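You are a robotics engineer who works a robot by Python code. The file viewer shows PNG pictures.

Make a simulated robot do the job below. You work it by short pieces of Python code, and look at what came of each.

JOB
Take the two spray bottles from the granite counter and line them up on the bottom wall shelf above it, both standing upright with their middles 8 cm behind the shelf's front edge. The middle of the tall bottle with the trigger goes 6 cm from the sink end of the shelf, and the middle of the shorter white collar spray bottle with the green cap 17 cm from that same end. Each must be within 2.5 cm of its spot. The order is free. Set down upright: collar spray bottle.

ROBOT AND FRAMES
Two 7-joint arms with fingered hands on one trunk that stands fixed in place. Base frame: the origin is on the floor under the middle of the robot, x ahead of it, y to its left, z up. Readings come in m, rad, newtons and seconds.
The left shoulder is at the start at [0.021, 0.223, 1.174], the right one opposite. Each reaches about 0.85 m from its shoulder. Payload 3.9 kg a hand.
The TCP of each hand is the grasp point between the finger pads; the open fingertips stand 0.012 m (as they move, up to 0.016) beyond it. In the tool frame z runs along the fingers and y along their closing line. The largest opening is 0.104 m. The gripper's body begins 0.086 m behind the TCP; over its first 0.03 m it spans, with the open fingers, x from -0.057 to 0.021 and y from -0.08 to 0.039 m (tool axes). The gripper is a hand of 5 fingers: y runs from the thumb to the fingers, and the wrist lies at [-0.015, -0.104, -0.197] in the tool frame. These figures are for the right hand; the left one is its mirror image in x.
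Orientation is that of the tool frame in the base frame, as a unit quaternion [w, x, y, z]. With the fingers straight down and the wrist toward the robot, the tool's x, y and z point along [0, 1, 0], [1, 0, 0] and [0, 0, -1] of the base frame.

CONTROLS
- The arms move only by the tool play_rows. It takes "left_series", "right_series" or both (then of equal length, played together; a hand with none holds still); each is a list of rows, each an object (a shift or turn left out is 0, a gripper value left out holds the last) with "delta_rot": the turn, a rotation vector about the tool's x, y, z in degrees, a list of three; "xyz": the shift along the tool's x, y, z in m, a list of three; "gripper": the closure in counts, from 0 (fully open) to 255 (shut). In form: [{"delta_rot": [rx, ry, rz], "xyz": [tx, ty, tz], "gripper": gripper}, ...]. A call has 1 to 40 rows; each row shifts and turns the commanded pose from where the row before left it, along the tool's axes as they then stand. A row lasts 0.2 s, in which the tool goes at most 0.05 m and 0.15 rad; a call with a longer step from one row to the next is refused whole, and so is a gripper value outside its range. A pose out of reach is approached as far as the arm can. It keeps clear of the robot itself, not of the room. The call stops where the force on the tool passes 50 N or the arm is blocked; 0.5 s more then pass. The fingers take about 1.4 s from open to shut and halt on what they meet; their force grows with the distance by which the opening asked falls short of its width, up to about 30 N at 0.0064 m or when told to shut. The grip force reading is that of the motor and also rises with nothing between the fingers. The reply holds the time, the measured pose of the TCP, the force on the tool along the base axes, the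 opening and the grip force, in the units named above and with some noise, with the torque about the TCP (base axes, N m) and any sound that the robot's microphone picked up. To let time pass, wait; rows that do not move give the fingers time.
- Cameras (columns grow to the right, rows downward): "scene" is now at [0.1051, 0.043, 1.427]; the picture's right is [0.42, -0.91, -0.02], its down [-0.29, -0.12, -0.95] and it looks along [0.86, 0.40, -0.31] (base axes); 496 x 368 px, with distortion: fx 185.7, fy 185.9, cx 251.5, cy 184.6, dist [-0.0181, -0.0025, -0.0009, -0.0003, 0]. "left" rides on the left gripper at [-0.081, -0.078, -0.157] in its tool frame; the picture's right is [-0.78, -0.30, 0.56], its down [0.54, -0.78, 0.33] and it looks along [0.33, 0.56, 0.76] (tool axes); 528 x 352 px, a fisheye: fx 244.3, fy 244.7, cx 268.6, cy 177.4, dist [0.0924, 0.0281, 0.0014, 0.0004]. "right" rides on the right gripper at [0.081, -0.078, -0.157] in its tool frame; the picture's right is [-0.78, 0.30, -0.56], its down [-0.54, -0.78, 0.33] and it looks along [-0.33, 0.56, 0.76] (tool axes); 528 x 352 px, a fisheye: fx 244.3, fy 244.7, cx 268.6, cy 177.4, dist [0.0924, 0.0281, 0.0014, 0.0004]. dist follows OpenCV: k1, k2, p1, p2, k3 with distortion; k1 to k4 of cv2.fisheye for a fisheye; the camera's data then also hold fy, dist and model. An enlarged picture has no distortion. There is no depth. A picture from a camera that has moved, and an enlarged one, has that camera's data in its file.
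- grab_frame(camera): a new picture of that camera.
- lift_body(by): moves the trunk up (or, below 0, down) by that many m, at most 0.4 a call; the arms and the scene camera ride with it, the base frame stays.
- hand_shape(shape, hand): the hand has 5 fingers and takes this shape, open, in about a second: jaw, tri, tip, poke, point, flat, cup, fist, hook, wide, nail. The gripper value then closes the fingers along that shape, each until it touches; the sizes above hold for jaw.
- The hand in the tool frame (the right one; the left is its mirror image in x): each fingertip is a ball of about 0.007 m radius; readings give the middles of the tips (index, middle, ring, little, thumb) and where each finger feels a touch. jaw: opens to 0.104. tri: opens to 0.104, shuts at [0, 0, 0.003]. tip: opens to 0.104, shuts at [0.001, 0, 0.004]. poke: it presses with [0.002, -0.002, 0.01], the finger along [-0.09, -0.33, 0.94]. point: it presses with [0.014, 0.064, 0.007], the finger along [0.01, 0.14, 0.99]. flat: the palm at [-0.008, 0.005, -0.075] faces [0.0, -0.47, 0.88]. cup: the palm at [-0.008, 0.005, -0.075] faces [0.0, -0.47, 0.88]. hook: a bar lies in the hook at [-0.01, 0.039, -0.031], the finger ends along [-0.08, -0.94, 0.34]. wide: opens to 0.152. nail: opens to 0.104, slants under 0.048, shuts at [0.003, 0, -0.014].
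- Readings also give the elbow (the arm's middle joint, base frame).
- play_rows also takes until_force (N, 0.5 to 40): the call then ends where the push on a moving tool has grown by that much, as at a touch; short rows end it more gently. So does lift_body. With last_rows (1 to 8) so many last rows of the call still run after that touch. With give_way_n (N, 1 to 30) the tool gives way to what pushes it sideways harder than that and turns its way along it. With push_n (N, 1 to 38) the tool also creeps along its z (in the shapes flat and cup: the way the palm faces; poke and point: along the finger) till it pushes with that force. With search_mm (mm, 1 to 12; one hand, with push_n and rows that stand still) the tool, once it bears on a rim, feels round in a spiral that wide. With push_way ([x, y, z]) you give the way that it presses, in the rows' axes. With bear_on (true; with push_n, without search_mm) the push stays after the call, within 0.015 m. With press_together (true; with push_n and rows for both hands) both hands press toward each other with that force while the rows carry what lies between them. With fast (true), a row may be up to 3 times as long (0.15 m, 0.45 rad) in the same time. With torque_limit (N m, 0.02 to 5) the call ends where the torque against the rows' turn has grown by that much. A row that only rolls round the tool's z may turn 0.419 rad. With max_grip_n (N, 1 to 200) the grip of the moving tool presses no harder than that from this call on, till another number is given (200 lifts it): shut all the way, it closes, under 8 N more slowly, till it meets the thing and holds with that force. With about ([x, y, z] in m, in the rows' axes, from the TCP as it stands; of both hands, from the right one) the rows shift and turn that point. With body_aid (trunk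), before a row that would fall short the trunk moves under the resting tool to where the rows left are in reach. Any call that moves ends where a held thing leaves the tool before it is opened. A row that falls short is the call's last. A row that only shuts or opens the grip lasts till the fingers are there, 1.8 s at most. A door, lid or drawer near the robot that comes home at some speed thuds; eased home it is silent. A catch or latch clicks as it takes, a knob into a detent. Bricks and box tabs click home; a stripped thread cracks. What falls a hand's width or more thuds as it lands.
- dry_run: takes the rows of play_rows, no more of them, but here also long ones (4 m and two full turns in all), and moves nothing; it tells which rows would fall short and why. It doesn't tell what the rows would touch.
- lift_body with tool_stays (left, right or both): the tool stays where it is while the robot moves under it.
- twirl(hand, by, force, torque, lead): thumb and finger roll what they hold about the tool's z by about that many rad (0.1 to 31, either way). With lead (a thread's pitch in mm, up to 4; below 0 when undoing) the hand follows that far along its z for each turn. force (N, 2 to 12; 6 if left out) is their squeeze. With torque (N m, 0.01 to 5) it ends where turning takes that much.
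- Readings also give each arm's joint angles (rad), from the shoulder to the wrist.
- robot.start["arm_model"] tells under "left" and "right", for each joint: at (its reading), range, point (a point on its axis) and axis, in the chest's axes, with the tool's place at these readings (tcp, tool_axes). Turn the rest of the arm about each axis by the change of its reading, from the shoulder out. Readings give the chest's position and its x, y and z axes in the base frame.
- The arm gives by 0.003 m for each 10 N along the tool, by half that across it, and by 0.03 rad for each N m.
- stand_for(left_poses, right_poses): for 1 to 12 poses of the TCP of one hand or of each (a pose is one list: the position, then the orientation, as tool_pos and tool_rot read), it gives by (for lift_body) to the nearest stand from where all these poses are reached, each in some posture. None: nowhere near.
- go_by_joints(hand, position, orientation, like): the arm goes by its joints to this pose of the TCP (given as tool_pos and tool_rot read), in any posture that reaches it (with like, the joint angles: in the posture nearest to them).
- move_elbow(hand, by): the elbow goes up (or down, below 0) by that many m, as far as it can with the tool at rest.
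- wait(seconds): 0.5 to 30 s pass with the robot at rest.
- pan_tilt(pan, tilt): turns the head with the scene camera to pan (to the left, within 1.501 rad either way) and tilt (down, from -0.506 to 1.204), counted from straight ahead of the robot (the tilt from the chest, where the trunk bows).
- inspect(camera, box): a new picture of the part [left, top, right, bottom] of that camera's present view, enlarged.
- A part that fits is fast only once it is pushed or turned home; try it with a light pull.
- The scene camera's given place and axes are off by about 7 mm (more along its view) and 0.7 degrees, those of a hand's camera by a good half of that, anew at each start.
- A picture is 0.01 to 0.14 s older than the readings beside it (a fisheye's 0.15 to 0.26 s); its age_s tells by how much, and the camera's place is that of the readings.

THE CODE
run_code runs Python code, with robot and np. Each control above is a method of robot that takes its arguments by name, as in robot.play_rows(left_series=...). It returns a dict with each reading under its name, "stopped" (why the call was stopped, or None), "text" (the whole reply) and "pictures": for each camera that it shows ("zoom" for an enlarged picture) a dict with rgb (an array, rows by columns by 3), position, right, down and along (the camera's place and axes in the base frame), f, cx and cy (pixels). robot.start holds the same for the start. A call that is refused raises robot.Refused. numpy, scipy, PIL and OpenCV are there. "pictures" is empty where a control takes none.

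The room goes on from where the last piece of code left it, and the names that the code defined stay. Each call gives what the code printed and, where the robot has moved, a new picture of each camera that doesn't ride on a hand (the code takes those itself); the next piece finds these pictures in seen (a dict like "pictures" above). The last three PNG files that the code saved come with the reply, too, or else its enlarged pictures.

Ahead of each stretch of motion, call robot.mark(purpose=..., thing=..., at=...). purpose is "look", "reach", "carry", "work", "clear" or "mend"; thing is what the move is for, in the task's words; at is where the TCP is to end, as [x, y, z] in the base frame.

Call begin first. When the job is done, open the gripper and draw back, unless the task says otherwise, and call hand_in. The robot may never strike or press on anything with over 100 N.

Request:
begin()

```text
The code runs in /workdir/runs/start0.
clock: 0.0
left_tool_pos: [0.4751, 0.2248, 1.3848]
left_tool_rot: [-0.001, 0.707, 0.708, -0.002]
left_ft_force: [0.1, -0.8, -0.3]
left_wrist_torque: [0.05, -0.01, 0.0]
left_finger_gap: 0.1036
left_gripper_force: 0.1
left_shape: jaw
left_fingertips: [[-0.0067, 0.058, 0.0029], [0.0109, 0.0582, 0.0038], [0.0276, 0.0595, 0.0], [0.0433, 0.0571, -0.0185], [-0.0006, -0.0592, 0.0016]]
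left_joint angles: [2.22, 0.565, -1.096, 1.23, 1.379, -1.988, 0.62]
left_elbow: [0.2524, 0.3825, 1.3473]
right_tool_pos: [0.466, -0.1086, 1.3852]
right_tool_rot: [0.0, 0.707, 0.707, -0.001]
right_ft_force: [0.3, -0.2, 0.1]
right_wrist_torque: [-0.03, 0.04, 0.01]
right_finger_gap: 0.1035
right_gripper_force: 0.0
right_shape: jaw
right_fingertips: [[0.0061, 0.0582, 0.0026], [-0.0116, 0.06, 0.0044], [-0.0278, 0.0587, -0.0001], [-0.0431, 0.0572, -0.0193], [0.0006, -0.0588, 0.0019]]
right_joint angles: [2.498, 0.396, -1.581, 1.213, -1.389, 1.726, -2.311]
right_elbow: [0.2141, -0.3345, 1.4159]
trunk travel left (down, up): [-0.289, 0.102]
chest position: [-0.017, 0.0012, 1.1752]
chest axes: [[0.9992, 0.0, -0.0403], [0.0, 1.0, -0.0005], [0.0403, 0.0005, 0.9992]]
head pan, tilt: [0.431, 0.278]
at 0 s; pictures: scene
```

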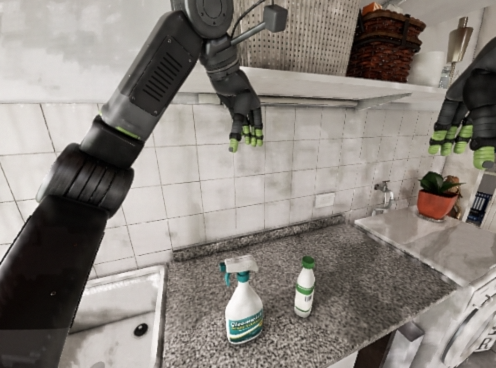

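```python
import numpy as np, cv2, json
from PIL import Image
print({k:v for k,v in robot.start.items() if k not in('pictures','text')})
def info(p): return {k:(v if k!='rgb' else v.shape) for k,v in p.items()}
def save(p,name,s=2):
    im=Image.fromarray(p['rgb']); im=im.resize((im.width*s,im.height*s),Image.LANCZOS); im.save(name)
P={}
for c in ['scene','left','right']:
    r=robot.grab_frame(camera=c); p=r['pictures'][c]; P[c+'0']=p; print(info(p)); save(p,c+'0.png',3 if c=='scene' else 2)
```

```text
{'stopped': None, 'clock': 0.0, 'left_tool_pos': [0.4751, 0.2248, 1.3848], 'left_tool_rot': [-0.001, 0.707, 0.708, -0.002], 'left_ft_force': [0.1, -0.8, -0.3], 'left_wrist_torque': [0.05, -0.01, 0.0], 'left_finger_gap': 0.1036, 'left_gripper_force': 0.1, 'left_shape': 'jaw', 'left_fingertips': [[-0.0067, 0.058, 0.0029], [0.0109, 0.0582, 0.0038], [0.0276, 0.0595, 0.0], [0.0433, 0.0571, -0.0185], [-0.0006, -0.0592, 0.0016]], 'left_joint angles': [2.22, 0.565, -1.096, 1.23, 1.379, -1.988, 0.62], 'left_elbow': [0.2524, 0.3825, 1.3473], 'right_tool_pos': [0.466, -0.1086, 1.3852], 'right_tool_rot': [0.0, 0.707, 0.707, -0.001], 'right_ft_force': [0.3, -0.2, 0.1], 'right_wrist_torque': [-0.03, 0.04, 0.01], 'right_finger_gap': 0.1035, 'right_gripper_force': 0.0, 'right_shape': 'jaw', 'right_fingertips': [[0.0061, 0.0582, 0.0026], [-0.0116, 0.06, 0.0044], [-0.0278, 0.0587, -0.0001], [-0.0431, 0.0572, -0.0193], [0.0006, -0.0588, 0.0019]], 'right_joint angles': [2.498, 0.396, -1.581, 1.213, -1.389, 1.726, -2.311], 'right_elbow': [0.2141, -0.3345, 1.4159], 'trunk travel left (down, up)': [-0.289, 0.102], 'chest position': [-0.017, 0.0012, 1.1752], 'chest axes': [[0.9992, 0.0, -0.0403], [0.0, 1.0, -0.0005], [0.0403, 0.0005, 0.9992]], 'head pan, tilt': [0.431, 0.278], 'arm_model': {'left':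 {'at': [2.22058, 0.56496, -1.09537, 1.23011, 1.37864, -1.98845, 0.61889], 'range': [[-1.15192, 2.96706], [-0.40143, 2.56563], [-2.56563, 2.56563], [0.03491, 2.51327], [-2.86234, 2.86234], [-2.00713, 2.00713], [-3.00197, 3.00197]], 'point': [[0.0386, 0.153, 0.0007], [0.0386, 0.2225, 0.0007], [0.1046, 0.2751, 0.051], [0.2607, 0.3827, 0.1815], [0.3037, 0.3466, 0.2628], [0.3695, 0.2378, 0.4244], [0.4043, 0.2378, 0.3818]], 'axis': [[0.0, -1.0, -0.0005], [-0.6059, -0.0004, 0.7955], [-0.6719, -0.5351, -0.5121], [0.7337, -0.3864, -0.559], [-0.32, 0.5292, -0.7858], [-0.4483, -0.8153, -0.3665], [-0.6331, 0.0001, 0.7741]], 'slides': [False, False, False, False, False, False, False], 'tcp': [0.4817, 0.2227, 0.2315], 'tool_axes': [[-0.001, 1.0, -0.001], [0.9992, 0.001, 0.0398], [0.0398, -0.0009, -0.9992]]}, 'right': {'at': [2.49722, 0.39654, -1.58109, 1.213, -1.38998, 1.72543, -2.31064], 'range': [[-1.15192, 2.96706], [-0.40143, 2.56563], [-2.56563, 2.56563], [0.03491, 2.51327], [-2.86234, 2.86234], [-2.00713, 2.00713], [-3.00197, 3.00197]], 'point': [[0.0386, -0.1541, 0.0005], [0.0386, -0.2236, 0.0005], [0.093, -0.2616, 0.073], [0.2246, -0.3318, 0.2483], [0.2738, -0.2751, 0.3125], [0.3599, -0.1253, 0.424], [0.3947, -0.1252, 0.3815]], 'axis': [[0.0, -1.0, -0.0005], [0.8002, 0.0003, -0.5998], [0.5532, -0.3866, 0.7379], [-0.7977, 0.0092, 0.6029], [0.4185, 0.7284, 0.5425], [-0.5706, 0.6756, -0.4669], [0.6337, 0.0006, -0.7736]], 'slides': [False, False, False, False, False, False, False], 'tcp': [0.4722, -0.1101, 0.2312], 'tool_axes': [[0.0011, 1.0, 0.0017], [0.9992, -0.0012, 0.0406], [0.0406, 0.0016, -0.9992]]}}}
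{'position': array([0.1051, 0.043 , 1.427 ]), 'right': array([ 0.4183, -0.9082, -0.0164]), 'down': array([-0.2872, -0.1151, -0.9509]), 'along': array([ 0.8617,  0.4025, -0.309 ]), 'f': 185.7, 'cx': 251.5, 'cy': 184.6, 'fy': 185.9, 'dist': array([-0.0181, -0.0025, -0.0009, -0.0003,  0.    ]), 'model': 'radial', 'age_s': 0.045, 'rgb': (368, 496, 3)}
{'position': array([0.3977, 0.1433, 1.5423]), 'right': array([-0.2957, -0.7771, -0.5556]), 'down': array([-0.7775,  0.5336, -0.3326]), 'along': array([ 0.555 ,  0.3337, -0.762 ]), 'f': 244.3, 'cx': 268.6, 'cy': 177.4, 'fy': 244.7, 'dist': array([0.0924, 0.0281, 0.0014, 0.0004]), 'model': 'fisheye', 'age_s': 0.247, 'rgb': (352, 528, 3)}
{'position': array([ 0.387 , -0.028 ,  1.5435]), 'right': array([ 0.2948, -0.7763,  0.5572]), 'down': array([-0.7777, -0.5338, -0.3323]), 'along': array([ 0.5554, -0.3354, -0.761 ]), 'f': 244.3, 'cx': 268.6, 'cy': 177.4, 'fy': 244.7, 'dist': array([0.0924, 0.0281, 0.0014, 0.0004]), 'model': 'fisheye', 'age_s': 0.197, 'rgb': (352, 528, 3)}
at 0 s; pictures: scene0.png, left0.png, right0.png
```

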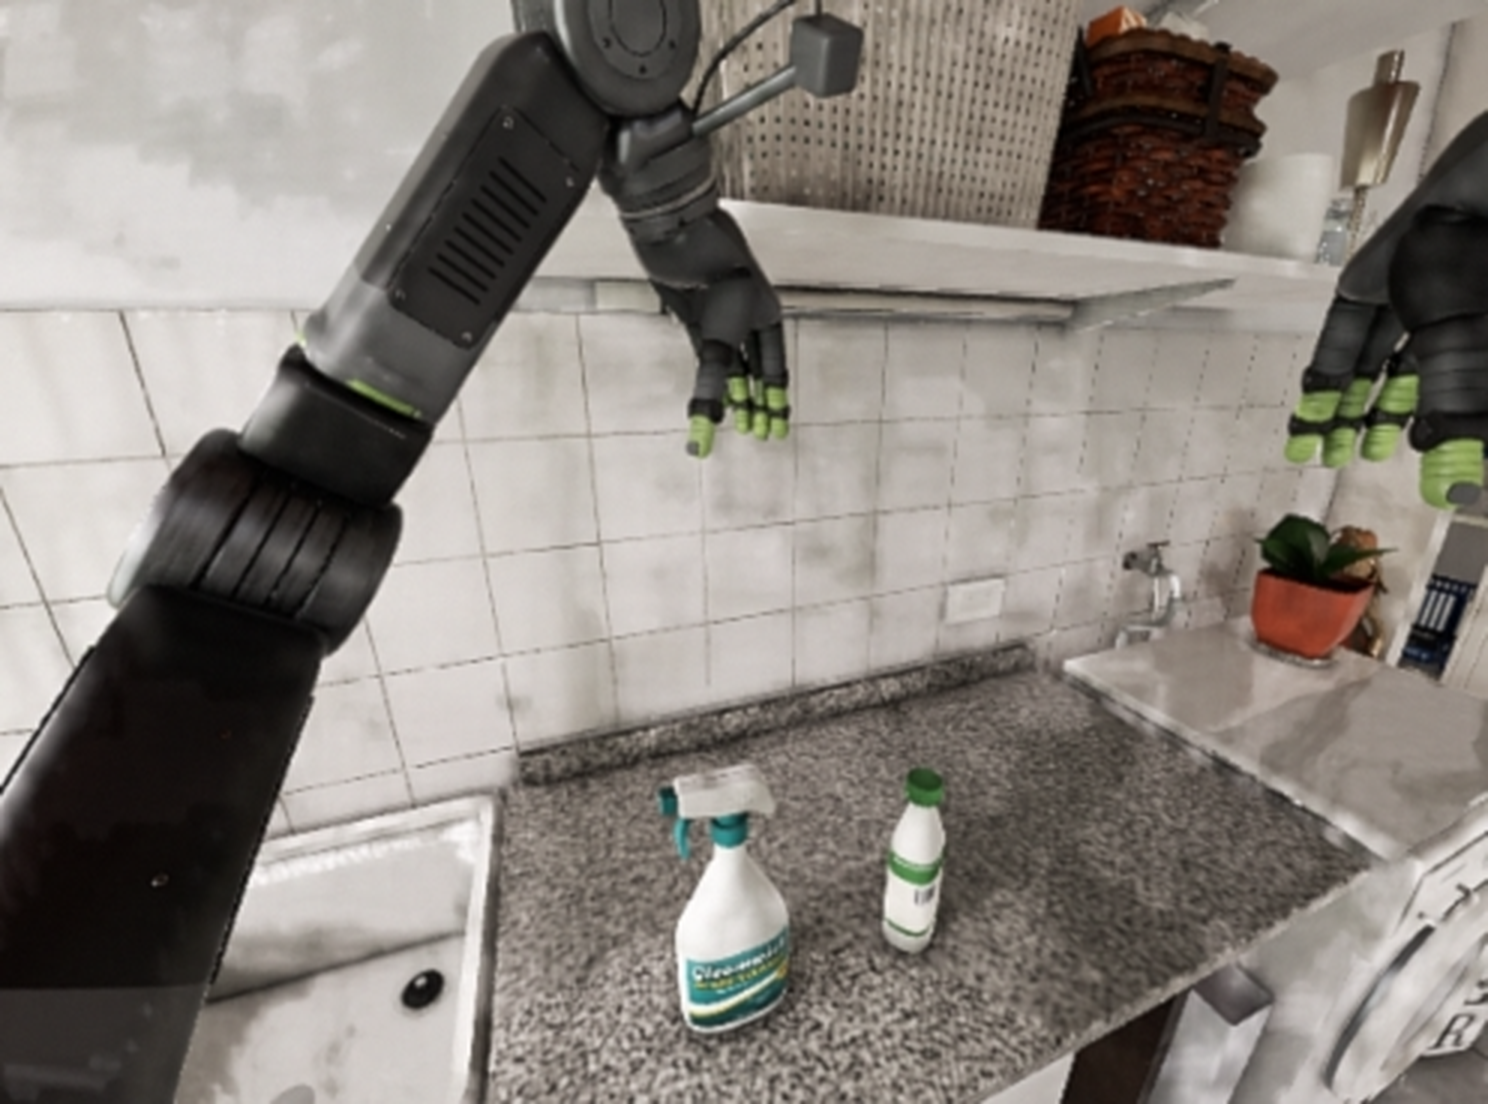

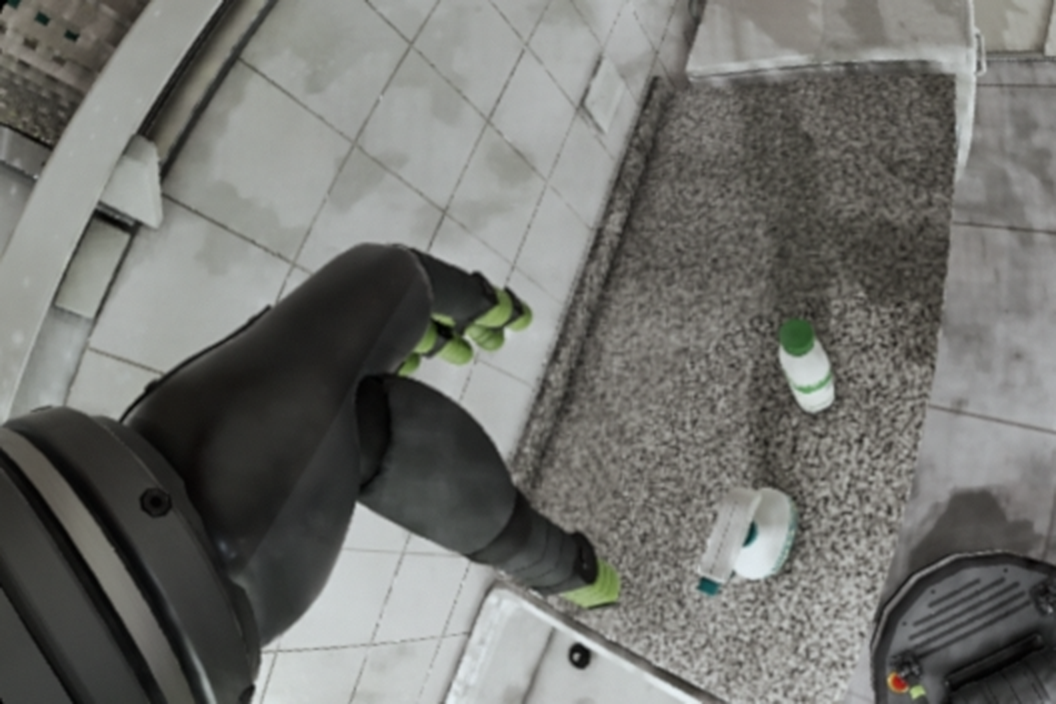

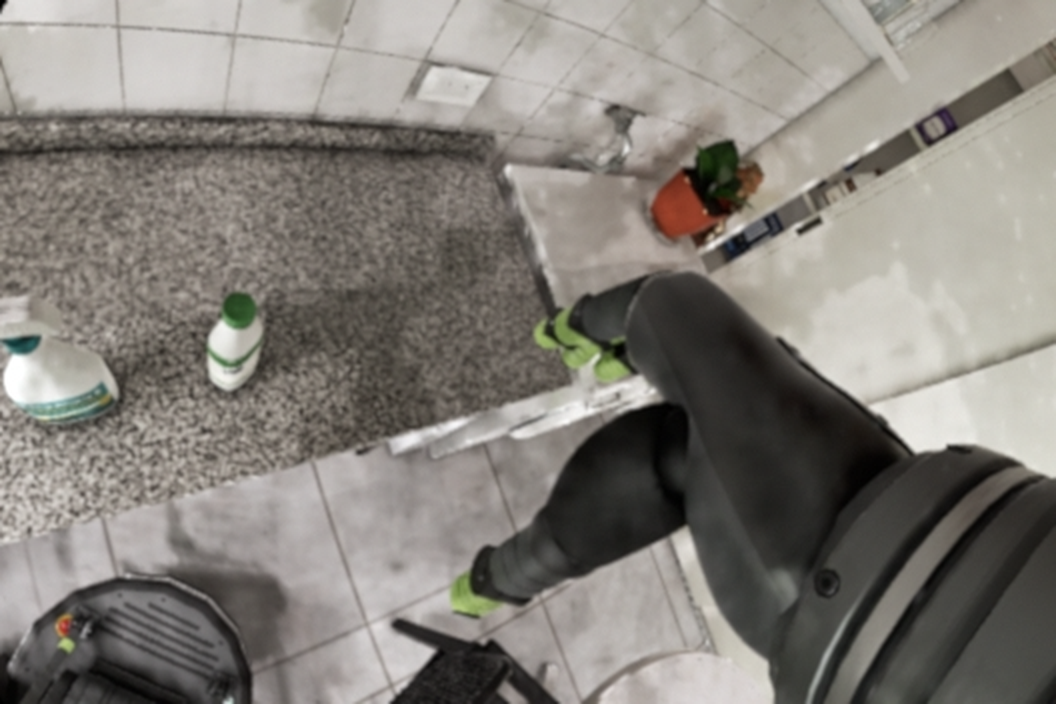

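```python
from scipy.spatial.transform import Rotation as Rot
def ray(p,u,v):
    fx=p['f']; fy=p.get('fy',fx)
    K=np.array([[fx,0,p['cx']],[0,fy,p['cy']],[0,0,1.]])
    pt=np.array([[[u,v]]],float)
    if p.get('model')=='fisheye':
        xd=(u-p['cx'])/fx; yd=(v-p['cy'])/fy; rd=np.hypot(xd,yd); th=rd; k=p['dist']
        for _ in range(30):
            g=th*(1+k[0]*th**2+k[1]*th**4+k[2]*th**6+k[3]*th**8)-rd
            th-=g/(1+3*k[0]*th**2+5*k[1]*th**4+7*k[2]*th**6+9*k[3]*th**8)
        d=np.array([np.sin(th)*xd/max(rd,1e-9),np.sin(th)*yd/max(rd,1e-9),np.cos(th)])
    elif p.get('dist') is not None and np.any(np.array(p['dist'])!=0):
        x,y=cv2.undistortPoints(pt,K,np.array(p['dist'],float))[0,0]; d=np.array([x,y,1.])
    else: d=np.array([(u-p['cx'])/fx,(v-p['cy'])/fy,1.])
    w=d[0]*np.array(p['right'])+d[1]*np.array(p['down'])+d[2]*np.array(p['along'])
    return np.array(p['position']),w/np.linalg.norm(w)
def proj(p,X):
    X=np.atleast_2d(X)-p['position']; c=np.c_[X@p['right'],X@p['down'],X@p['along']]
    fx=p['f']; fy=p.get('fy',fx)
    if p.get('model')=='fisheye':
        r=np.hypot(c[:,0],c[:,1]); th=np.arctan2(r,c[:,2]); k=p['dist']
        td=th*(1+k[0]*th**2+k[1]*th**4+k[2]*th**6+k[3]*th**8)
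        x=td*c[:,0]/r; y=td*c[:,1]/r
    else:
        x=c[:,0]/c[:,2]; y=c[:,1]/c[:,2]
        if p.get('dist') is not None and len(p['dist'])==5:
            k1,k2,p1,p2,k3=p['dist']; r2=x*x+y*y; f=1+k1*r2+k2*r2**2+k3*r2**3
            x,y=x*f+2*p1*x*y+p2*(r2+2*x*x), y*f+p1*(r2+2*y*y)+2*p2*x*y
    return np.c_[fx*x+p['cx'],fy*y+p['cy']]
def tri(*obs):
    A=np.zeros((3,3));b=np.zeros(3);rs=[]
    for p,u,v in obs:
        o,d=ray(p,u,v); M=np.eye(3)-np.outer(d,d); A+=M;b+=M@o; rs.append((o,M))
    X=np.linalg.solve(A,b)
    return X.round(4),[round(float(np.linalg.norm(M@(X-o))),4) for o,M in rs]
def onz(p,u,v,z):
    o,d=ray(p,u,v); return (o+d*(z-o[2])/d[2]).round(4)
def zoom(cam,box,name):
    r=robot.inspect(camera=cam,box=box); p=r['pictures']['zoom']; P[name]=p; Image.fromarray(p['rgb']).save(name+'.png'); print(name,info(p)); return p
zoom('scene',[205,240,335,355],'zs'); zoom('left',[325,145,455,305],'zl'); zoom('right',[0,125,150,225],'zr')
```

```text
zs {'position': array([0.1051, 0.043 , 1.427 ]), 'right': array([ 0.4183, -0.9082, -0.0164]), 'down': array([-0.2872, -0.1151, -0.9509]), 'along': array([ 0.8617,  0.4025, -0.309 ]), 'f': 574.3, 'cx': 188.7, 'cy': -171.7, 'age_s': 0.045, 'rgb': (369, 496, 3)}
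zl {'position': array([0.3977, 0.1433, 1.5423]), 'right': array([-0.2957, -0.7771, -0.5556]), 'down': array([-0.7775,  0.5336, -0.3326]), 'along': array([ 0.555 ,  0.3337, -0.762 ]), 'f': 659.7, 'cx': -125.9, 'cy': 101.2, 'age_s': 0.247, 'rgb': (528, 528, 3)}
zr {'position': array([ 0.387 , -0.028 ,  1.5435]), 'right': array([ 0.2948, -0.7763,  0.5572]), 'down': array([-0.7777, -0.5338, -0.3323]), 'along': array([ 0.5554, -0.3354, -0.761 ]), 'f': 523.0, 'cx': 796.7, 'cy': 271.0, 'age_s': 0.197, 'rgb': (528, 528, 3)}
at 0 s; pictures: zs.png, zl.png, zr.png
```

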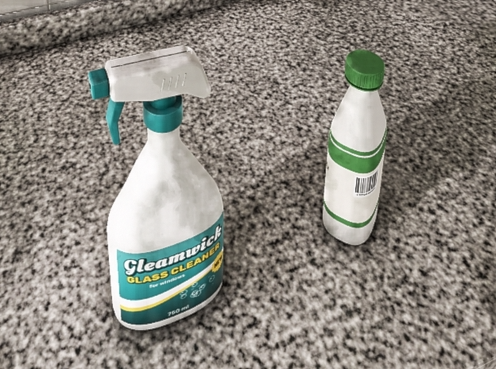

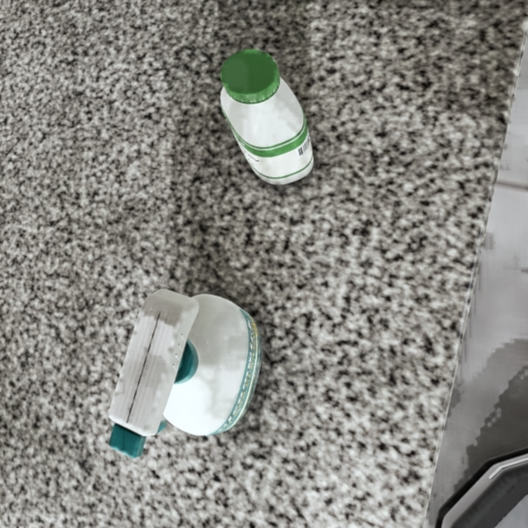

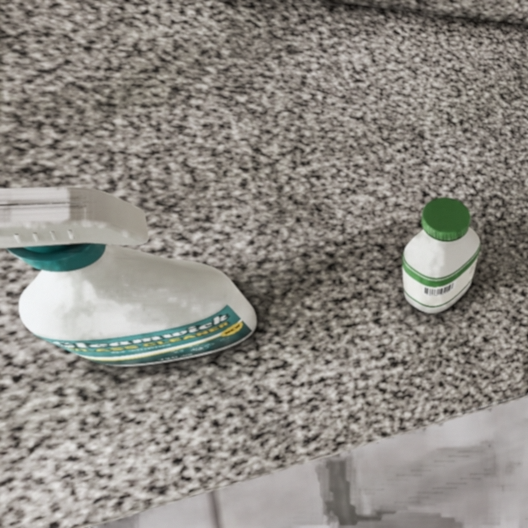

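```python
print('cap top',tri((P['zs'],365,61),(P['zl'],249,72),(P['zr'],446,213)))
print('cap top',tri((P['zs'],365,61),(P['zl'],249,72)),tri((P['zl'],249,72),(P['zr'],446,213)))
print('head rear top', tri((P['zs'],185,48),(P['zl'],162,312),(P['zr'],70,199)))
print('head front top', tri((P['zs'],111,65),(P['zl'],128,422)))
zoom('scene',[130,30,290,150],'zs2'); zoom('left',[0,0,140,220],'zl2'); zoom('scene',[230,0,496,150],'zs3')
```

```text
cap top (array([0.5942, 0.084 , 1.0372]), [0.0025, 0.0046, 0.0024])
cap top (array([0.5982, 0.0834, 1.0337]), [0.0032, 0.0032]) (array([0.5904, 0.0824, 1.0484]), [0.0029, 0.0029])
head rear top (array([0.4635, 0.2122, 1.1062]), [0.0046, 0.0056, 0.0023])
head front top (array([0.4206, 0.2589, 1.1066]), [0.0031, 0.0031])
zs2 {'position': array([0.1051, 0.043 , 1.427 ]), 'right': array([ 0.4183, -0.9082, -0.0164]), 'down': array([-0.2872, -0.1151, -0.9509]), 'along': array([ 0.8617,  0.4025, -0.309 ]), 'f': 555.6, 'cx': 375.3, 'cy': 472.1, 'age_s': 0.045, 'rgb': (369, 496, 3)}
zl2 {'position': array([0.3977, 0.1433, 1.5423]), 'right': array([-0.2957, -0.7771, -0.5556]), 'down': array([-0.7775,  0.5336, -0.3326]), 'along': array([ 0.555 ,  0.3337, -0.762 ]), 'f': 221.4, 'cx': 474.6, 'cy': 474.6, 'age_s': 0.247, 'rgb': (528, 528, 3)}
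zs3 {'position': array([0.1051, 0.043 , 1.427 ]), 'right': array([ 0.4183, -0.9082, -0.0164]), 'down': array([-0.2872, -0.1151, -0.9509]), 'along': array([ 0.8617,  0.4025, -0.309 ]), 'f': 318.8, 'cx': 37.4, 'cy': 353.6, 'age_s': 0.045, 'rgb': (369, 496, 3)}
at 0 s; pictures: zs2.png, zl2.png, zs3.png
```

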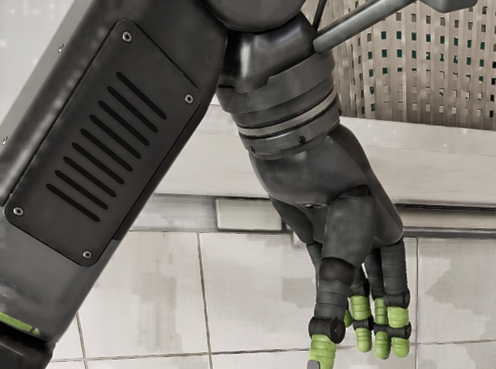

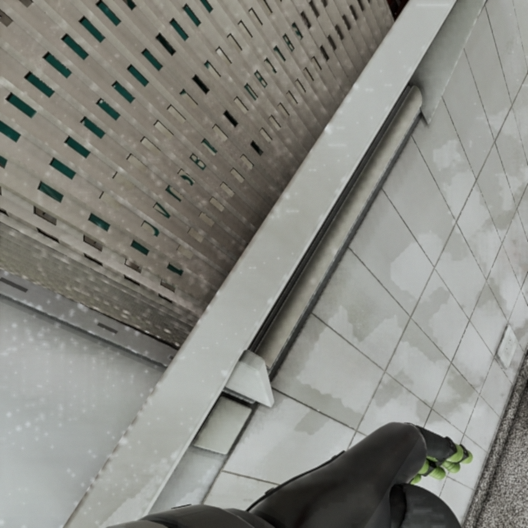

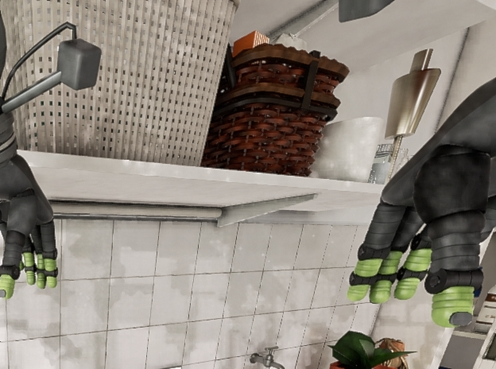

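```python
def ortho(p,z,x0,x1,y0,y1,res=0.002):
    xs=np.arange(x1,x0,-res); ys=np.arange(y1,y0,-res)
    Xg,Yg=np.meshgrid(xs,ys,indexing='ij')
    pts=np.c_[Xg.ravel(),Yg.ravel(),np.full(Xg.size,z)]
    uv=proj(p,pts).astype(np.float32)
    return cv2.remap(p['rgb'],uv[:,0].reshape(Xg.shape),uv[:,1].reshape(Xg.shape),cv2.INTER_CUBIC)
def hp(im):
    g=cv2.cvtColor(im,cv2.COLOR_RGB2GRAY).astype(np.float32); return cv2.GaussianBlur(g,(0,0),1)-cv2.GaussianBlur(g,(0,0),5)
for (cx,cy) in [(0.6,-0.05),(0.68,0.15),(0.5,0.0)]:
  for a,b in [('left0','right0'),('scene0','right0'),('scene0','left0')]:
    best=[]
    for z in np.arange(0.80,0.95,0.005):
        A=hp(ortho(P[a],z,cx-.05,cx+.05,cy-.05,cy+.05)); B=hp(ortho(P[b],z,cx-.07,cx+.07,cy-.07,cy+.07))
        m=cv2.matchTemplate(B,A,cv2.TM_CCOEFF_NORMED); i=np.unravel_index(m.argmax(),m.shape)
        best.append((round(z,3),round(float(m.max()),2),int(i[0])-10,int(i[1])-10))
    best=[x for x in best if x[1]>0.8*max(y[1] for y in best)]
    print(cx,cy,a,b,[(float(x[0]),)+x[1:] for x in sorted(best,key=lambda x:np.hypot(x[2],x[3]))[:3]])
o=[ortho(P[a],0.87,0.1,1.2,-0.6,0.8) for a in ['scene0','left0','right0']]
Image.fromarray(np.vstack(o)).save('ortho.png')
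```

```text
0.6 -0.05 left0 right0 [(0.855, 0.83, 4, 0), (0.86, 0.85, 4, 0), (0.85, 0.85, 4, -1)]
0.6 -0.05 scene0 right0 [(0.835, 0.88, 1, 1), (0.84, 0.87, -1, 1), (0.83, 0.88, 2, 1)]
0.6 -0.05 scene0 left0 [(0.83, 0.91, -2, 4), (0.835, 0.91, -3, 4), (0.82, 0.88, 1, 5)]
0.68 0.15 left0 right0 [(0.88, 0.44, 5, 4), (0.885, 0.47, 5, 5), (0.89, 0.49, 5, 5)]
0.68 0.15 scene0 right0 [(0.84, 0.38, 5, -7), (0.87, 0.39, -8, 4), (0.835, 0.41, 6, -8)]
0.68 0.15 scene0 left0 [(0.85, 0.31, -8, 2), (0.855, 0.34, -9, 2), (0.94, 0.34, 9, 4)]
0.5 0.0 left0 right0 [(0.85, 0.85, 3, 0), (0.855, 0.86, 3, 0), (0.845, 0.87, 3, -1)]
0.5 0.0 scene0 right0 [(0.865, 0.74, -8, 3), (0.87, 0.84, -9, 3), (0.875, 0.84, -10, 3)]
0.5 0.0 scene0 left0 [(0.845, 0.58, -6, 3), (0.85, 0.6, -7, 3), (0.855, 0.64, -8, 2)]
at 0 s; pictures: ortho.png
```

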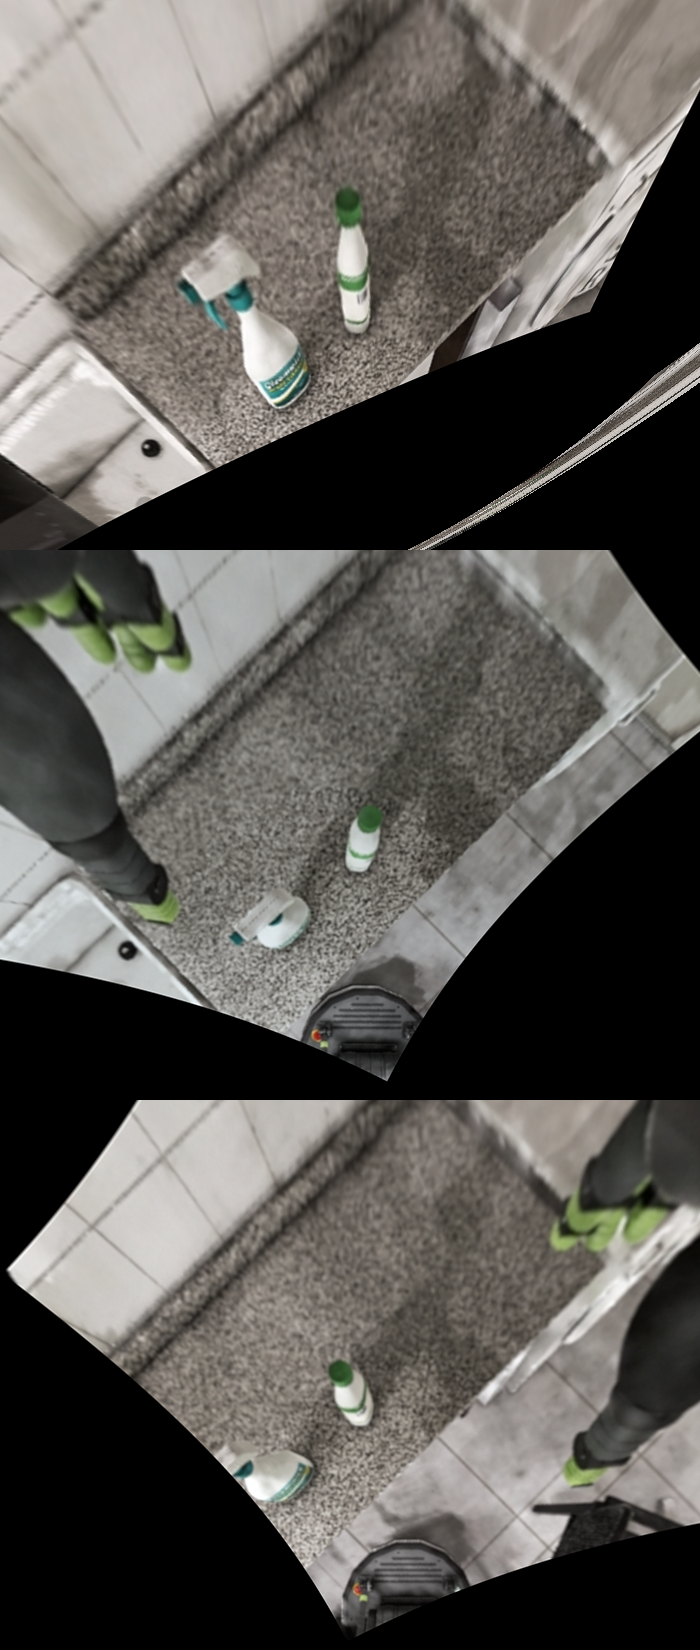

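```python
zc=0.84
E=[onz(P['left0'],u/2,v/2,zc) for u,v in [(955,80),(948,260),(927,400),(900,540)]]; print(np.array(E))
E2=[onz(P['right0'],u/2,v/2,zc) for u,v in [(2,543),(103,517),(315,461)]]; print(np.array(E2))
E3=[onz(P['scene0'],u/3,v/3,zc) for u,v in [(1003,1100),(1185,988),(1365,872)]]; print(np.array(E3))
for e in (E,E2,E3):
    e=np.array(e); d=e[0]-e[-1]; print(np.degrees(np.arctan2(d[1],d[0])))
print('socket',tri((P['scene0'],974/3,600/3),(P['left0'],604/2,96/2),(P['right0'],454/2,85/2)))
print('splash end',tri((P['scene0'],1028/3,646/3),(P['left0'],657/2,77/2),(P['right0'],492/2,135/2)))
print('drain',tri((P['scene0'],422/3,989/3),(P['left0'],580/2,656/2)))
# scene camera against the known fingertips
def TR(r,h):
    q=r[h+'_tool_rot']; return np.array(r[h+'_tool_pos']),Rot.from_quat([q[1],q[2],q[3],q[0]]).as_matrix()
for h in ['left','right']:
    t,R=TR(robot.start,h); X=np.array(robot.start[h+'_fingertips'])@R.T+t; print(h,(proj(P['scene0'],X)*3).round(0))
```

```text
[[ 0.888  -0.4279  0.84  ]
 [ 0.6437 -0.1822  0.84  ]
 [ 0.5009 -0.0358  0.84  ]
 [ 0.3696  0.087   0.84  ]]
[[ 0.2588  0.1984  0.84  ]
 [ 0.3421  0.1148  0.84  ]
 [ 0.5352 -0.0808  0.84  ]]
[[ 0.4567 -0.0172  0.84  ]
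 [ 0.6264 -0.1804  0.84  ]
 [ 0.8723 -0.4179  0.84  ]]
-44.805928131833454
134.71125481551994
136.04570908034677
socket (array([1.1702, 0.0763, 1.0081]), [0.0026, 0.0036, 0.0035])
splash end (array([ 1.2787, -0.0385,  0.8876]), [0.0095, 0.0121, 0.0031])
drain (array([0.3958, 0.7005, 0.6152]), [0.0048, 0.0048])
left [[780. 431.]
 [760. 431.]
 [743. 426.]
 [724. 403.]
 [701. 446.]]
right [[1286.  447.]
 [1322.  452.]
 [1362.  445.]
 [1410.  411.]
 [1421.  482.]]
at 0 s; pictures: none, as the robot has not moved
```

```python
a=np.radians(45); N=np.array([np.cos(a),np.sin(a),0]); U=np.array([np.sin(a),-np.cos(a),0]); Z=np.array([0,0,1.])
def W(s,d,z): return s*U+d*N+z*Z
def toW(X): X=np.asarray(X); return np.stack([X@U,X@N,X@Z],-1).round(4)
def wallrect(p,d,s0,s1,z0,z1,res=0.002):
    ss=np.arange(s0,s1,res); zs=np.arange(z1,z0,-res)
    Zg,Sg=np.meshgrid(zs,ss,indexing='ij')
    pts=Sg.ravel()[:,None]*U+d*N+Zg.ravel()[:,None]*Z
    uv=proj(p,pts).astype(np.float32)
    return cv2.remap(p['rgb'],uv[:,0].reshape(Zg.shape),uv[:,1].reshape(Zg.shape),cv2.INTER_CUBIC)
o=[wallrect(P[a],0.88,-0.6,1.4,0.8,1.65) for a in ['scene0','left0','right0']]
Image.fromarray(np.vstack(o)).save('wall.png')
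def ond(p,u,v,d):
    o,r=ray(p,u,v); return o+r*(d-o@N)/(r@N)
# shelf front top edge: scene rays and left rays
for d in [0.55,0.58,0.6,0.62,0.65]:
    print(d,'scene top',[toW(ond(P['zs3'],u,v,d))[[0,2]] for u,v in [(20,151),(200,166),(380,184)]],'left top',[toW(ond(P['zl2'],u,v,d))[[0,2]] for u,v in [(65,524),(180,349),(400,15)]],'left bottom',[toW(ond(P['zl2'],u,v,d))[[0,2]] for u,v in [(150,510),(247,350),(455,3)]])
```

```text
0.55 scene top [array([0.1868, 1.5476]), array([0.4842, 1.5489]), array([0.9685, 1.5456])] left top [array([0.1228, 1.5584]), array([0.202 , 1.5583]), array([0.445 , 1.5579])] left bottom [array([0.1319, 1.5422]), array([0.2164, 1.5419]), array([0.5109, 1.5416])]
0.58 scene top [array([0.1964, 1.5557]), array([0.5139, 1.5571]), array([1.0308, 1.5536])] left top [array([0.1125, 1.5613]), array([0.206 , 1.5612]), array([0.4925, 1.5607])] left bottom [array([0.1233, 1.5422]), array([0.223 , 1.5418]), array([0.5702, 1.5415])]
0.6 scene top [array([0.2028, 1.5611]), array([0.5336, 1.5626]), array([1.0723, 1.5589])] left top [array([0.1057, 1.5632]), array([0.2086, 1.5631]), array([0.5242, 1.5625])] left bottom [array([0.1176, 1.5422]), array([0.2273, 1.5418]), array([0.6097, 1.5414])]
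0.62 scene top [array([0.2092, 1.5666]), array([0.5534, 1.5681]), array([1.1139, 1.5642])] left top [array([0.0989, 1.5651]), array([0.2113, 1.565 ]), array([0.5558, 1.5644])] left bottom [array([0.1119, 1.5422]), array([0.2317, 1.5417]), array([0.6493, 1.5413])]
0.65 scene top [array([0.2188, 1.5747]), array([0.5831, 1.5763]), array([1.1762, 1.5722])] left top [array([0.0886, 1.568 ]), array([0.2152, 1.5679]), array([0.6033, 1.5672])] left bottom [array([0.1033, 1.5422]), array([0.2382, 1.5416]), array([0.7086, 1.5412])]
at 0 s; pictures: wall.png
```

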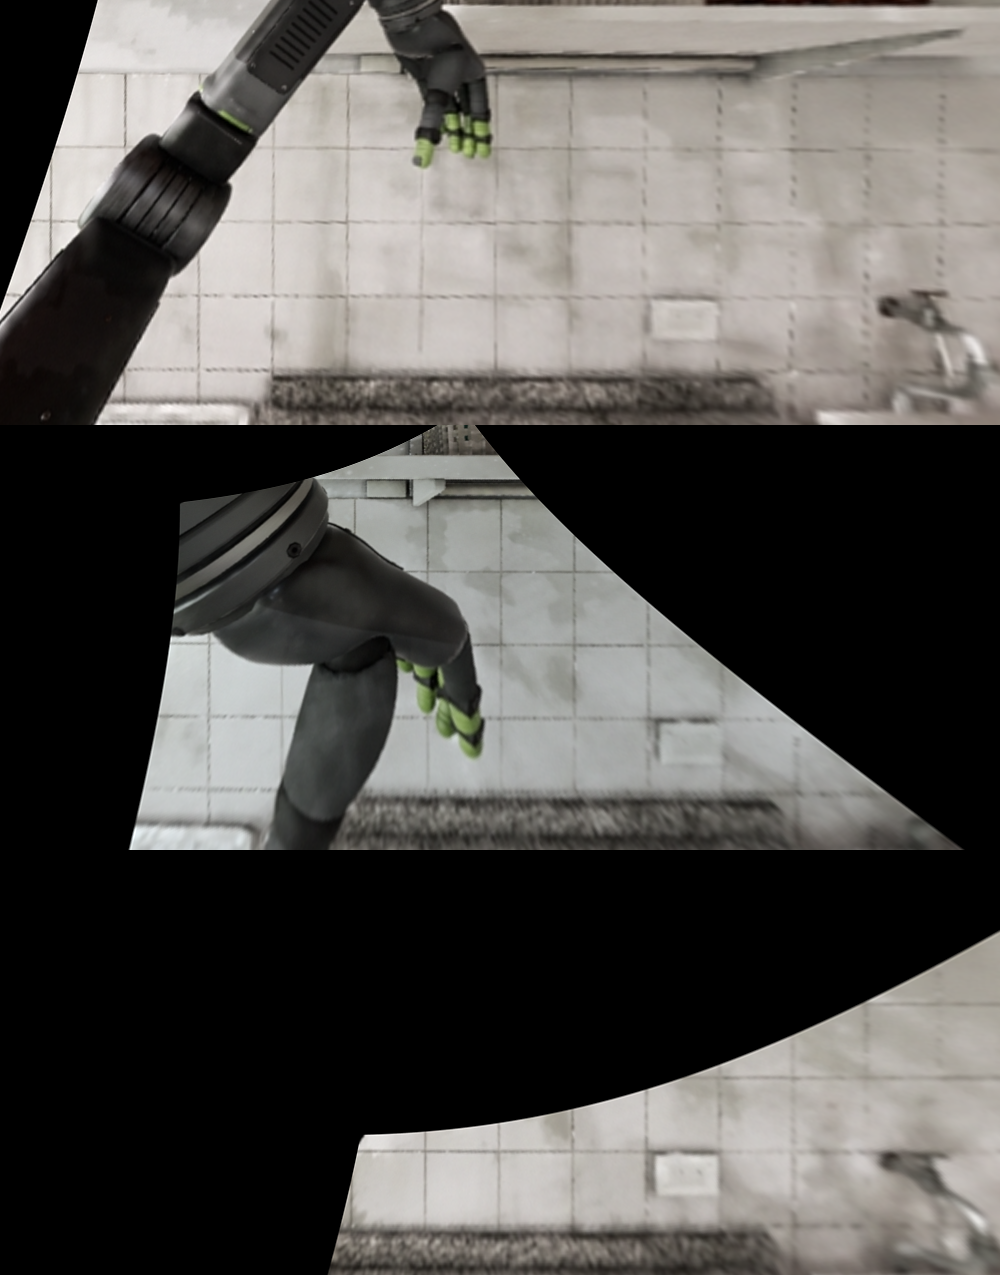

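```python
zoom('scene',[268,250,340,322],'bs'); zoom('left',[372,152,434,214],'bl'); zoom('right',[88,140,150,202],'br')
```

```text
bs {'position': array([0.1051, 0.043 , 1.427 ]), 'right': array([ 0.4183, -0.9082, -0.0164]), 'down': array([-0.2872, -0.1151, -0.9509]), 'along': array([ 0.8617,  0.4025, -0.309 ]), 'f': 921.4, 'cx': -16.7, 'cy': -325.3, 'age_s': 0.045, 'rgb': (369, 496, 3)}
bl {'position': array([0.3977, 0.1433, 1.5423]), 'right': array([-0.2957, -0.7771, -0.5556]), 'down': array([-0.7775,  0.5336, -0.3326]), 'along': array([ 0.555 ,  0.3337, -0.762 ]), 'f': 1651.2, 'cx': -730.6, 'cy': 220.7, 'age_s': 0.247, 'rgb': (528, 528, 3)}
br {'position': array([ 0.387 , -0.028 ,  1.5435]), 'right': array([ 0.2948, -0.7763,  0.5572]), 'down': array([-0.7777, -0.5338, -0.3323]), 'along': array([ 0.5554, -0.3354, -0.761 ]), 'f': 1566.8, 'cx': 1333.3, 'cy': 311.4, 'age_s': 0.197, 'rgb': (528, 528, 3)}
at 0 s; pictures: bs.png, bl.png, br.png
```

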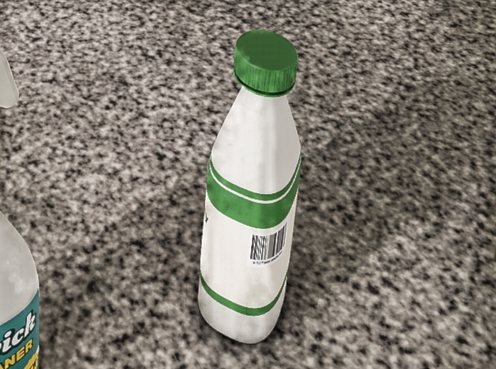

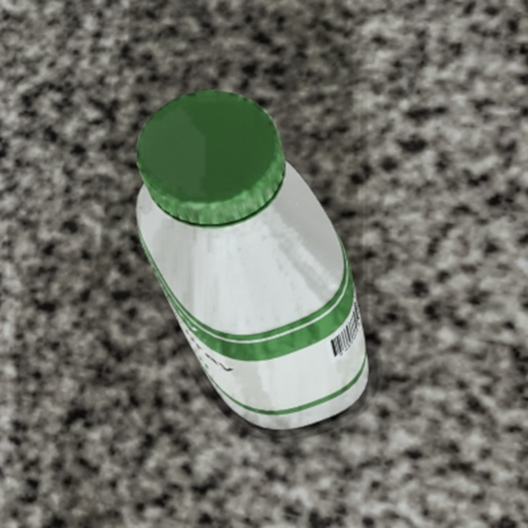

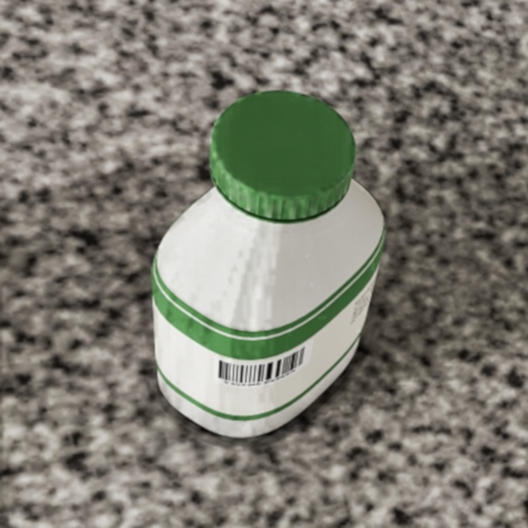

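```python
zoom('scene',[185,250,315,352],'ts'); zoom('left',[338,232,412,306],'tl'); zoom('right',[0,140,76,218],'tr')
```

```text
ts {'position': array([0.1051, 0.043 , 1.427 ]), 'right': array([ 0.4183, -0.9082, -0.0164]), 'down': array([-0.2872, -0.1151, -0.9509]), 'along': array([ 0.8617,  0.4025, -0.309 ]), 'f': 648.6, 'cx': 253.0, 'cy': -229.0, 'age_s': 0.045, 'rgb': (369, 496, 3)}
tl {'position': array([0.3977, 0.1433, 1.5423]), 'right': array([-0.2957, -0.7771, -0.5556]), 'down': array([-0.7775,  0.5336, -0.3326]), 'along': array([ 0.555 ,  0.3337, -0.762 ]), 'f': 1346.8, 'cx': -394.7, 'cy': -304.2, 'age_s': 0.247, 'rgb': (528, 528, 3)}
tr {'position': array([ 0.387 , -0.028 ,  1.5435]), 'right': array([ 0.2948, -0.7763,  0.5572]), 'down': array([-0.7777, -0.5338, -0.3323]), 'along': array([ 0.5554, -0.3354, -0.761 ]), 'f': 886.7, 'cx': 1343.5, 'cy': 255.7, 'age_s': 0.197, 'rgb': (528, 528, 3)}
at 0 s; pictures: ts.png, tl.png, tr.png
```

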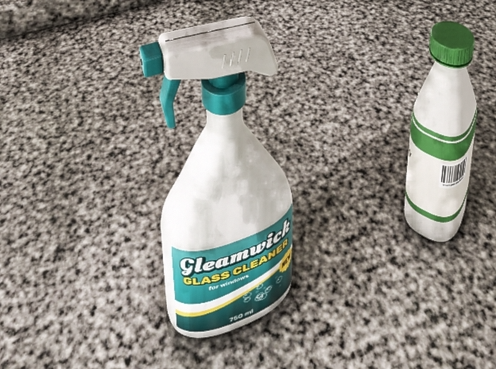

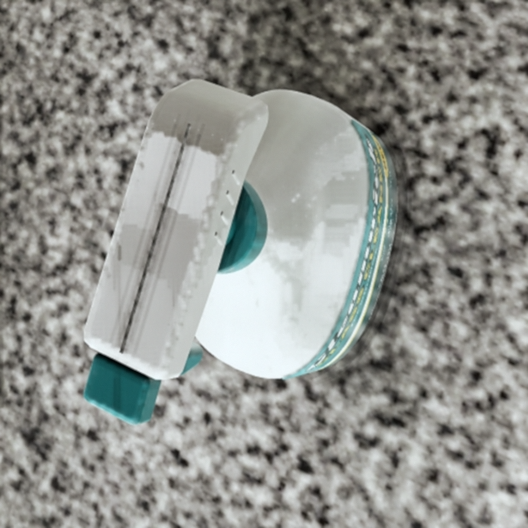

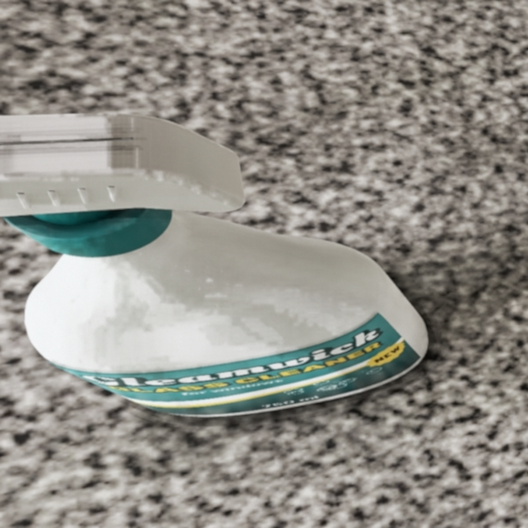

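```python
def zat(cam,base,X,half):
    u,v=proj(base,X)[0]; H,Wd=base['rgb'].shape[:2]
    box=[max(0,u-half),max(0,v-half),min(Wd,u+half),min(H,v+half)]
    if not(0<u<Wd and 0<v<H): return None
    return robot.inspect(camera=cam,box=[int(b) for b in box])['pictures']['zoom']
CM=[]  # counter matches: list of {cam: (pic,u,v)}
for (s,d) in [(0.05,0.42),(0.25,0.38),(0.45,0.40),(0.65,0.42),(0.85,0.42),(0.28,0.62),(0.55,0.62),(0.8,0.65),(0.35,0.78),(0.6,0.78),(0.8,0.78)]:
    X=W(s,d,0.84); zz={c:zat(c,P[c+'0'],X,40) for c in ['scene','left','right']}
    A=hp(ortho(zz['left'],0.84,X[0]-.04,X[0]+.04,X[1]-.04,X[1]+.04,0.001))
    m={'left':(zz['left'],*proj(zz['left'],X)[0])}; out=[]
    for c in ['scene','right']:
        if zz[c] is None: continue
        B=hp(ortho(zz[c],0.84,X[0]-.075,X[0]+.075,X[1]-.075,X[1]+.075,0.001))
        mm=cv2.matchTemplate(B,A,cv2.TM_CCOEFF_NORMED); i=np.unravel_index(mm.argmax(),mm.shape)
        dX=np.array([-(i[0]-35)*.001,-(i[1]-35)*.001,0]); out.append((c,round(float(mm.max()),2),dX[:2]))
        if mm.max()>0.4: m[c]=(zz[c],*proj(zz[c],X+dX)[0])
    print(s,d,out)
    if len(m)>1: CM.append(m)
Image.fromarray(P['scene0']['rgb']).save('dummy.png')
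```

```text
0.05 0.42 [('scene', 0.66, array([-0.008,  0.004]))]
0.25 0.38 [('scene', 0.86, array([-0.008,  0.005])), ('right', 0.94, array([-0.005,  0.   ]))]
0.45 0.4 [('scene', 0.98, array([-0.009,  0.006])), ('right', 0.96, array([-0.007,  0.003]))]
0.65 0.42 [('scene', 0.98, array([-0.01 ,  0.008])), ('right', 0.96, array([-0.009,  0.005]))]
0.85 0.42 [('scene', 0.97, array([-0.011,  0.01 ])), ('right', 0.95, array([-0.01 ,  0.007]))]
0.28 0.62 [('scene', 0.95, array([-0.009,  0.005])), ('right', 0.94, array([-0.009, -0.002]))]
0.55 0.62 [('scene', 0.83, array([-0.009,  0.007])), ('right', 0.94, array([-0.011,  0.002]))]
0.8 0.65 [('scene', 0.96, array([-0.011,  0.008])), ('right', 0.94, array([-0.014,  0.005]))]
0.35 0.78 [('scene', 0.96, array([-0.009,  0.006])), ('right', 0.93, array([-0.012, -0.003]))]
0.6 0.78 [('scene', 0.96, array([-0.009,  0.007])), ('right', 0.95, array([-0.014,  0.001]))]
0.8 0.78 [('scene', 0.96, array([-0.011,  0.008])), ('right', 0.93, array([-0.016,  0.003]))]
at 0 s; pictures: dummy.png
```

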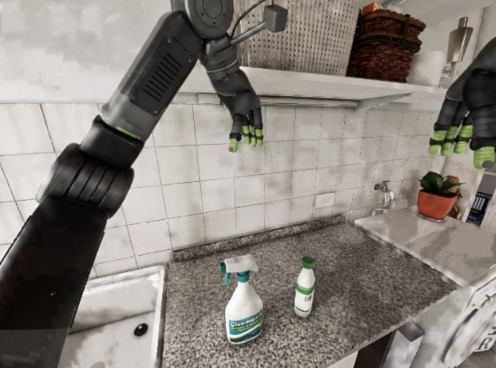

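```python
def corner(p,s,z,d=0.89,h=0.04):
    im=wallrect(p,d,s-h,s+h,z-h,z+h,0.001); g=cv2.cvtColor(im,cv2.COLOR_RGB2GRAY).astype(np.float32)
    g=cv2.GaussianBlur(g,(0,0),5)-cv2.GaussianBlur(g,(0,0),1)
    cs=np.median(g,0); rs=np.median(g,1); j=cs.argmax(); i=rs.argmax()
    def sub(a,k): 
        return k+(0.5*(a[k-1]-a[k+1])/(a[k-1]-2*a[k]+a[k+1]) if 0<k<len(a)-1 else 0)
    return s-h+sub(cs,j)*.001, z+h-sub(rs,i)*.001, float(cs.max()), float(rs.max()), im
WM=[]; tiles=[]
for c,lst in {'scene':[(-4,0),(-1,1),(0,0),(0,1),(0,2),(1,2),(2,0),(2,1),(2,2),(3,0),(3,1),(3,2),(4,1),(5,0),(5,1),(6,1),(-1,2)],
              'left':[(1,0),(2,0),(3,0),(3,1),(3,2),(4,1),(4,2),(0,2)],'right':[(1,2),(2,2),(3,2),(4,2),(6,2),(6,1)]}.items():
    for (i,j) in lst:
        s=0.098+0.15*i; z=1.352-0.15*j; p=zat(c,P[c+'0'],W(s,0.89,z),30)
        if p is None: continue
        ss,zz,q1,q2,im=corner(p,s,z); tiles.append(im[:80,:80])
        print(c,i,j,round(ss-s,4),round(zz-z,4),round(q1,1),round(q2,1))
        if min(q1,q2)>4: WM.append((c,i,j,p,*proj(p,W(ss,0.89,zz))[0]))
while len(tiles)%8: tiles.append(np.zeros((80,80,3),np.uint8))
Image.fromarray(np.vstack([np.hstack(tiles[k:k+8]) for k in range(0,len(tiles),8)])).save('tiles.png')
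zoom('scene',[215,115,277,161],'fl'); zoom('scene',[420,118,496,175],'fr')
for h,n in [('left','fl'),('right','fr')]:
    t,R=TR(robot.start,h); X=np.array(robot.start[h+'_fingertips'])@R.T+t; print(h,(proj(P[n],X)).round(0))
```

```text
scene -1 1 -0.0026 0.0007 49.7 36.4
scene 0 0 -0.0013 0.0001 53.8 48.6
scene 0 1 -0.0018 -0.0003 71.0 56.0
scene 0 2 -0.0028 -0.0007 53.8 42.3
scene 1 2 -0.0021 -0.0013 40.8 39.3
scene 2 0 -0.0002 -0.0004 42.8 15.8
scene 2 1 -0.0009 -0.0017 48.0 43.0
scene 2 2 -0.0013 -0.0024 60.3 53.9
scene 3 0 0.0002 -0.0022 35.5 34.6
scene 3 1 -0.0004 -0.0022 38.7 47.7
scene 3 2 -0.0011 -0.003 32.6 44.7
scene 4 1 0.0008 -0.0035 42.9 44.5
scene 5 0 0.0026 -0.0034 50.3 41.5
scene 5 1 0.0015 -0.0038 30.8 29.2
scene 6 1 0.0015 -0.0047 33.1 38.8
scene -1 2 -0.0031 0.0002 55.3 51.3
left 1 0 0.0074 0.0008 51.7 39.6
left 2 0 0.0069 0.0001 47.2 28.9
left 3 0 0.0068 -0.0001 40.4 33.9
left 3 1 0.0071 0.0001 44.7 39.3
left 3 2 0.0074 -0.0008 40.4 50.2
left 4 1 0.0083 -0.0011 46.1 60.6
left 4 2 0.0088 -0.0015 49.2 47.3
left 0 2 -0.0233 0.0201 4.1 0.7
right 1 2 0.0015 -0.0121 49.1 57.9
right 2 2 0.0017 -0.0127 66.2 64.9
right 3 2 0.0013 -0.013 45.9 51.9
right 4 2 0.0023 -0.0132 59.9 50.5
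right 6 2 0.0032 -0.0142 47.2 41.0
right 6 1 0.0013 -0.0131 46.0 38.9
fl {'position': array([0.1051, 0.043 , 1.427 ]), 'right': array([ 0.4183, -0.9082, -0.0164]), 'down': array([-0.2872, -0.1151, -0.9509]), 'along': array([ 0.8617,  0.4025, -0.309 ]), 'f': 1481.7, 'cx': 291.9, 'cy': 556.3, 'age_s': 0.045, 'rgb': (369, 496, 3)}
fr {'position': array([0.1051, 0.043 , 1.427 ]), 'right': array([ 0.4183, -0.9082, -0.0164]), 'down': array([-0.2872, -0.1151, -0.9509]), 'along': array([ 0.8617,  0.4025, -0.309 ]), 'f': 1079.3, 'cx': -997.3, 'cy': 414.3, 'age_s': 0.045, 'rgb': (369, 496, 3)}
left [[359. 230.]
 [307. 231.]
 [260. 217.]
 [211. 157.]
 [151. 269.]]
right [[ 54. 205.]
 [130. 213.]
 [214. 199.]
 [318. 129.]
 [341. 273.]]
at 0 s; pictures: tiles.png, fl.png, fr.png
```

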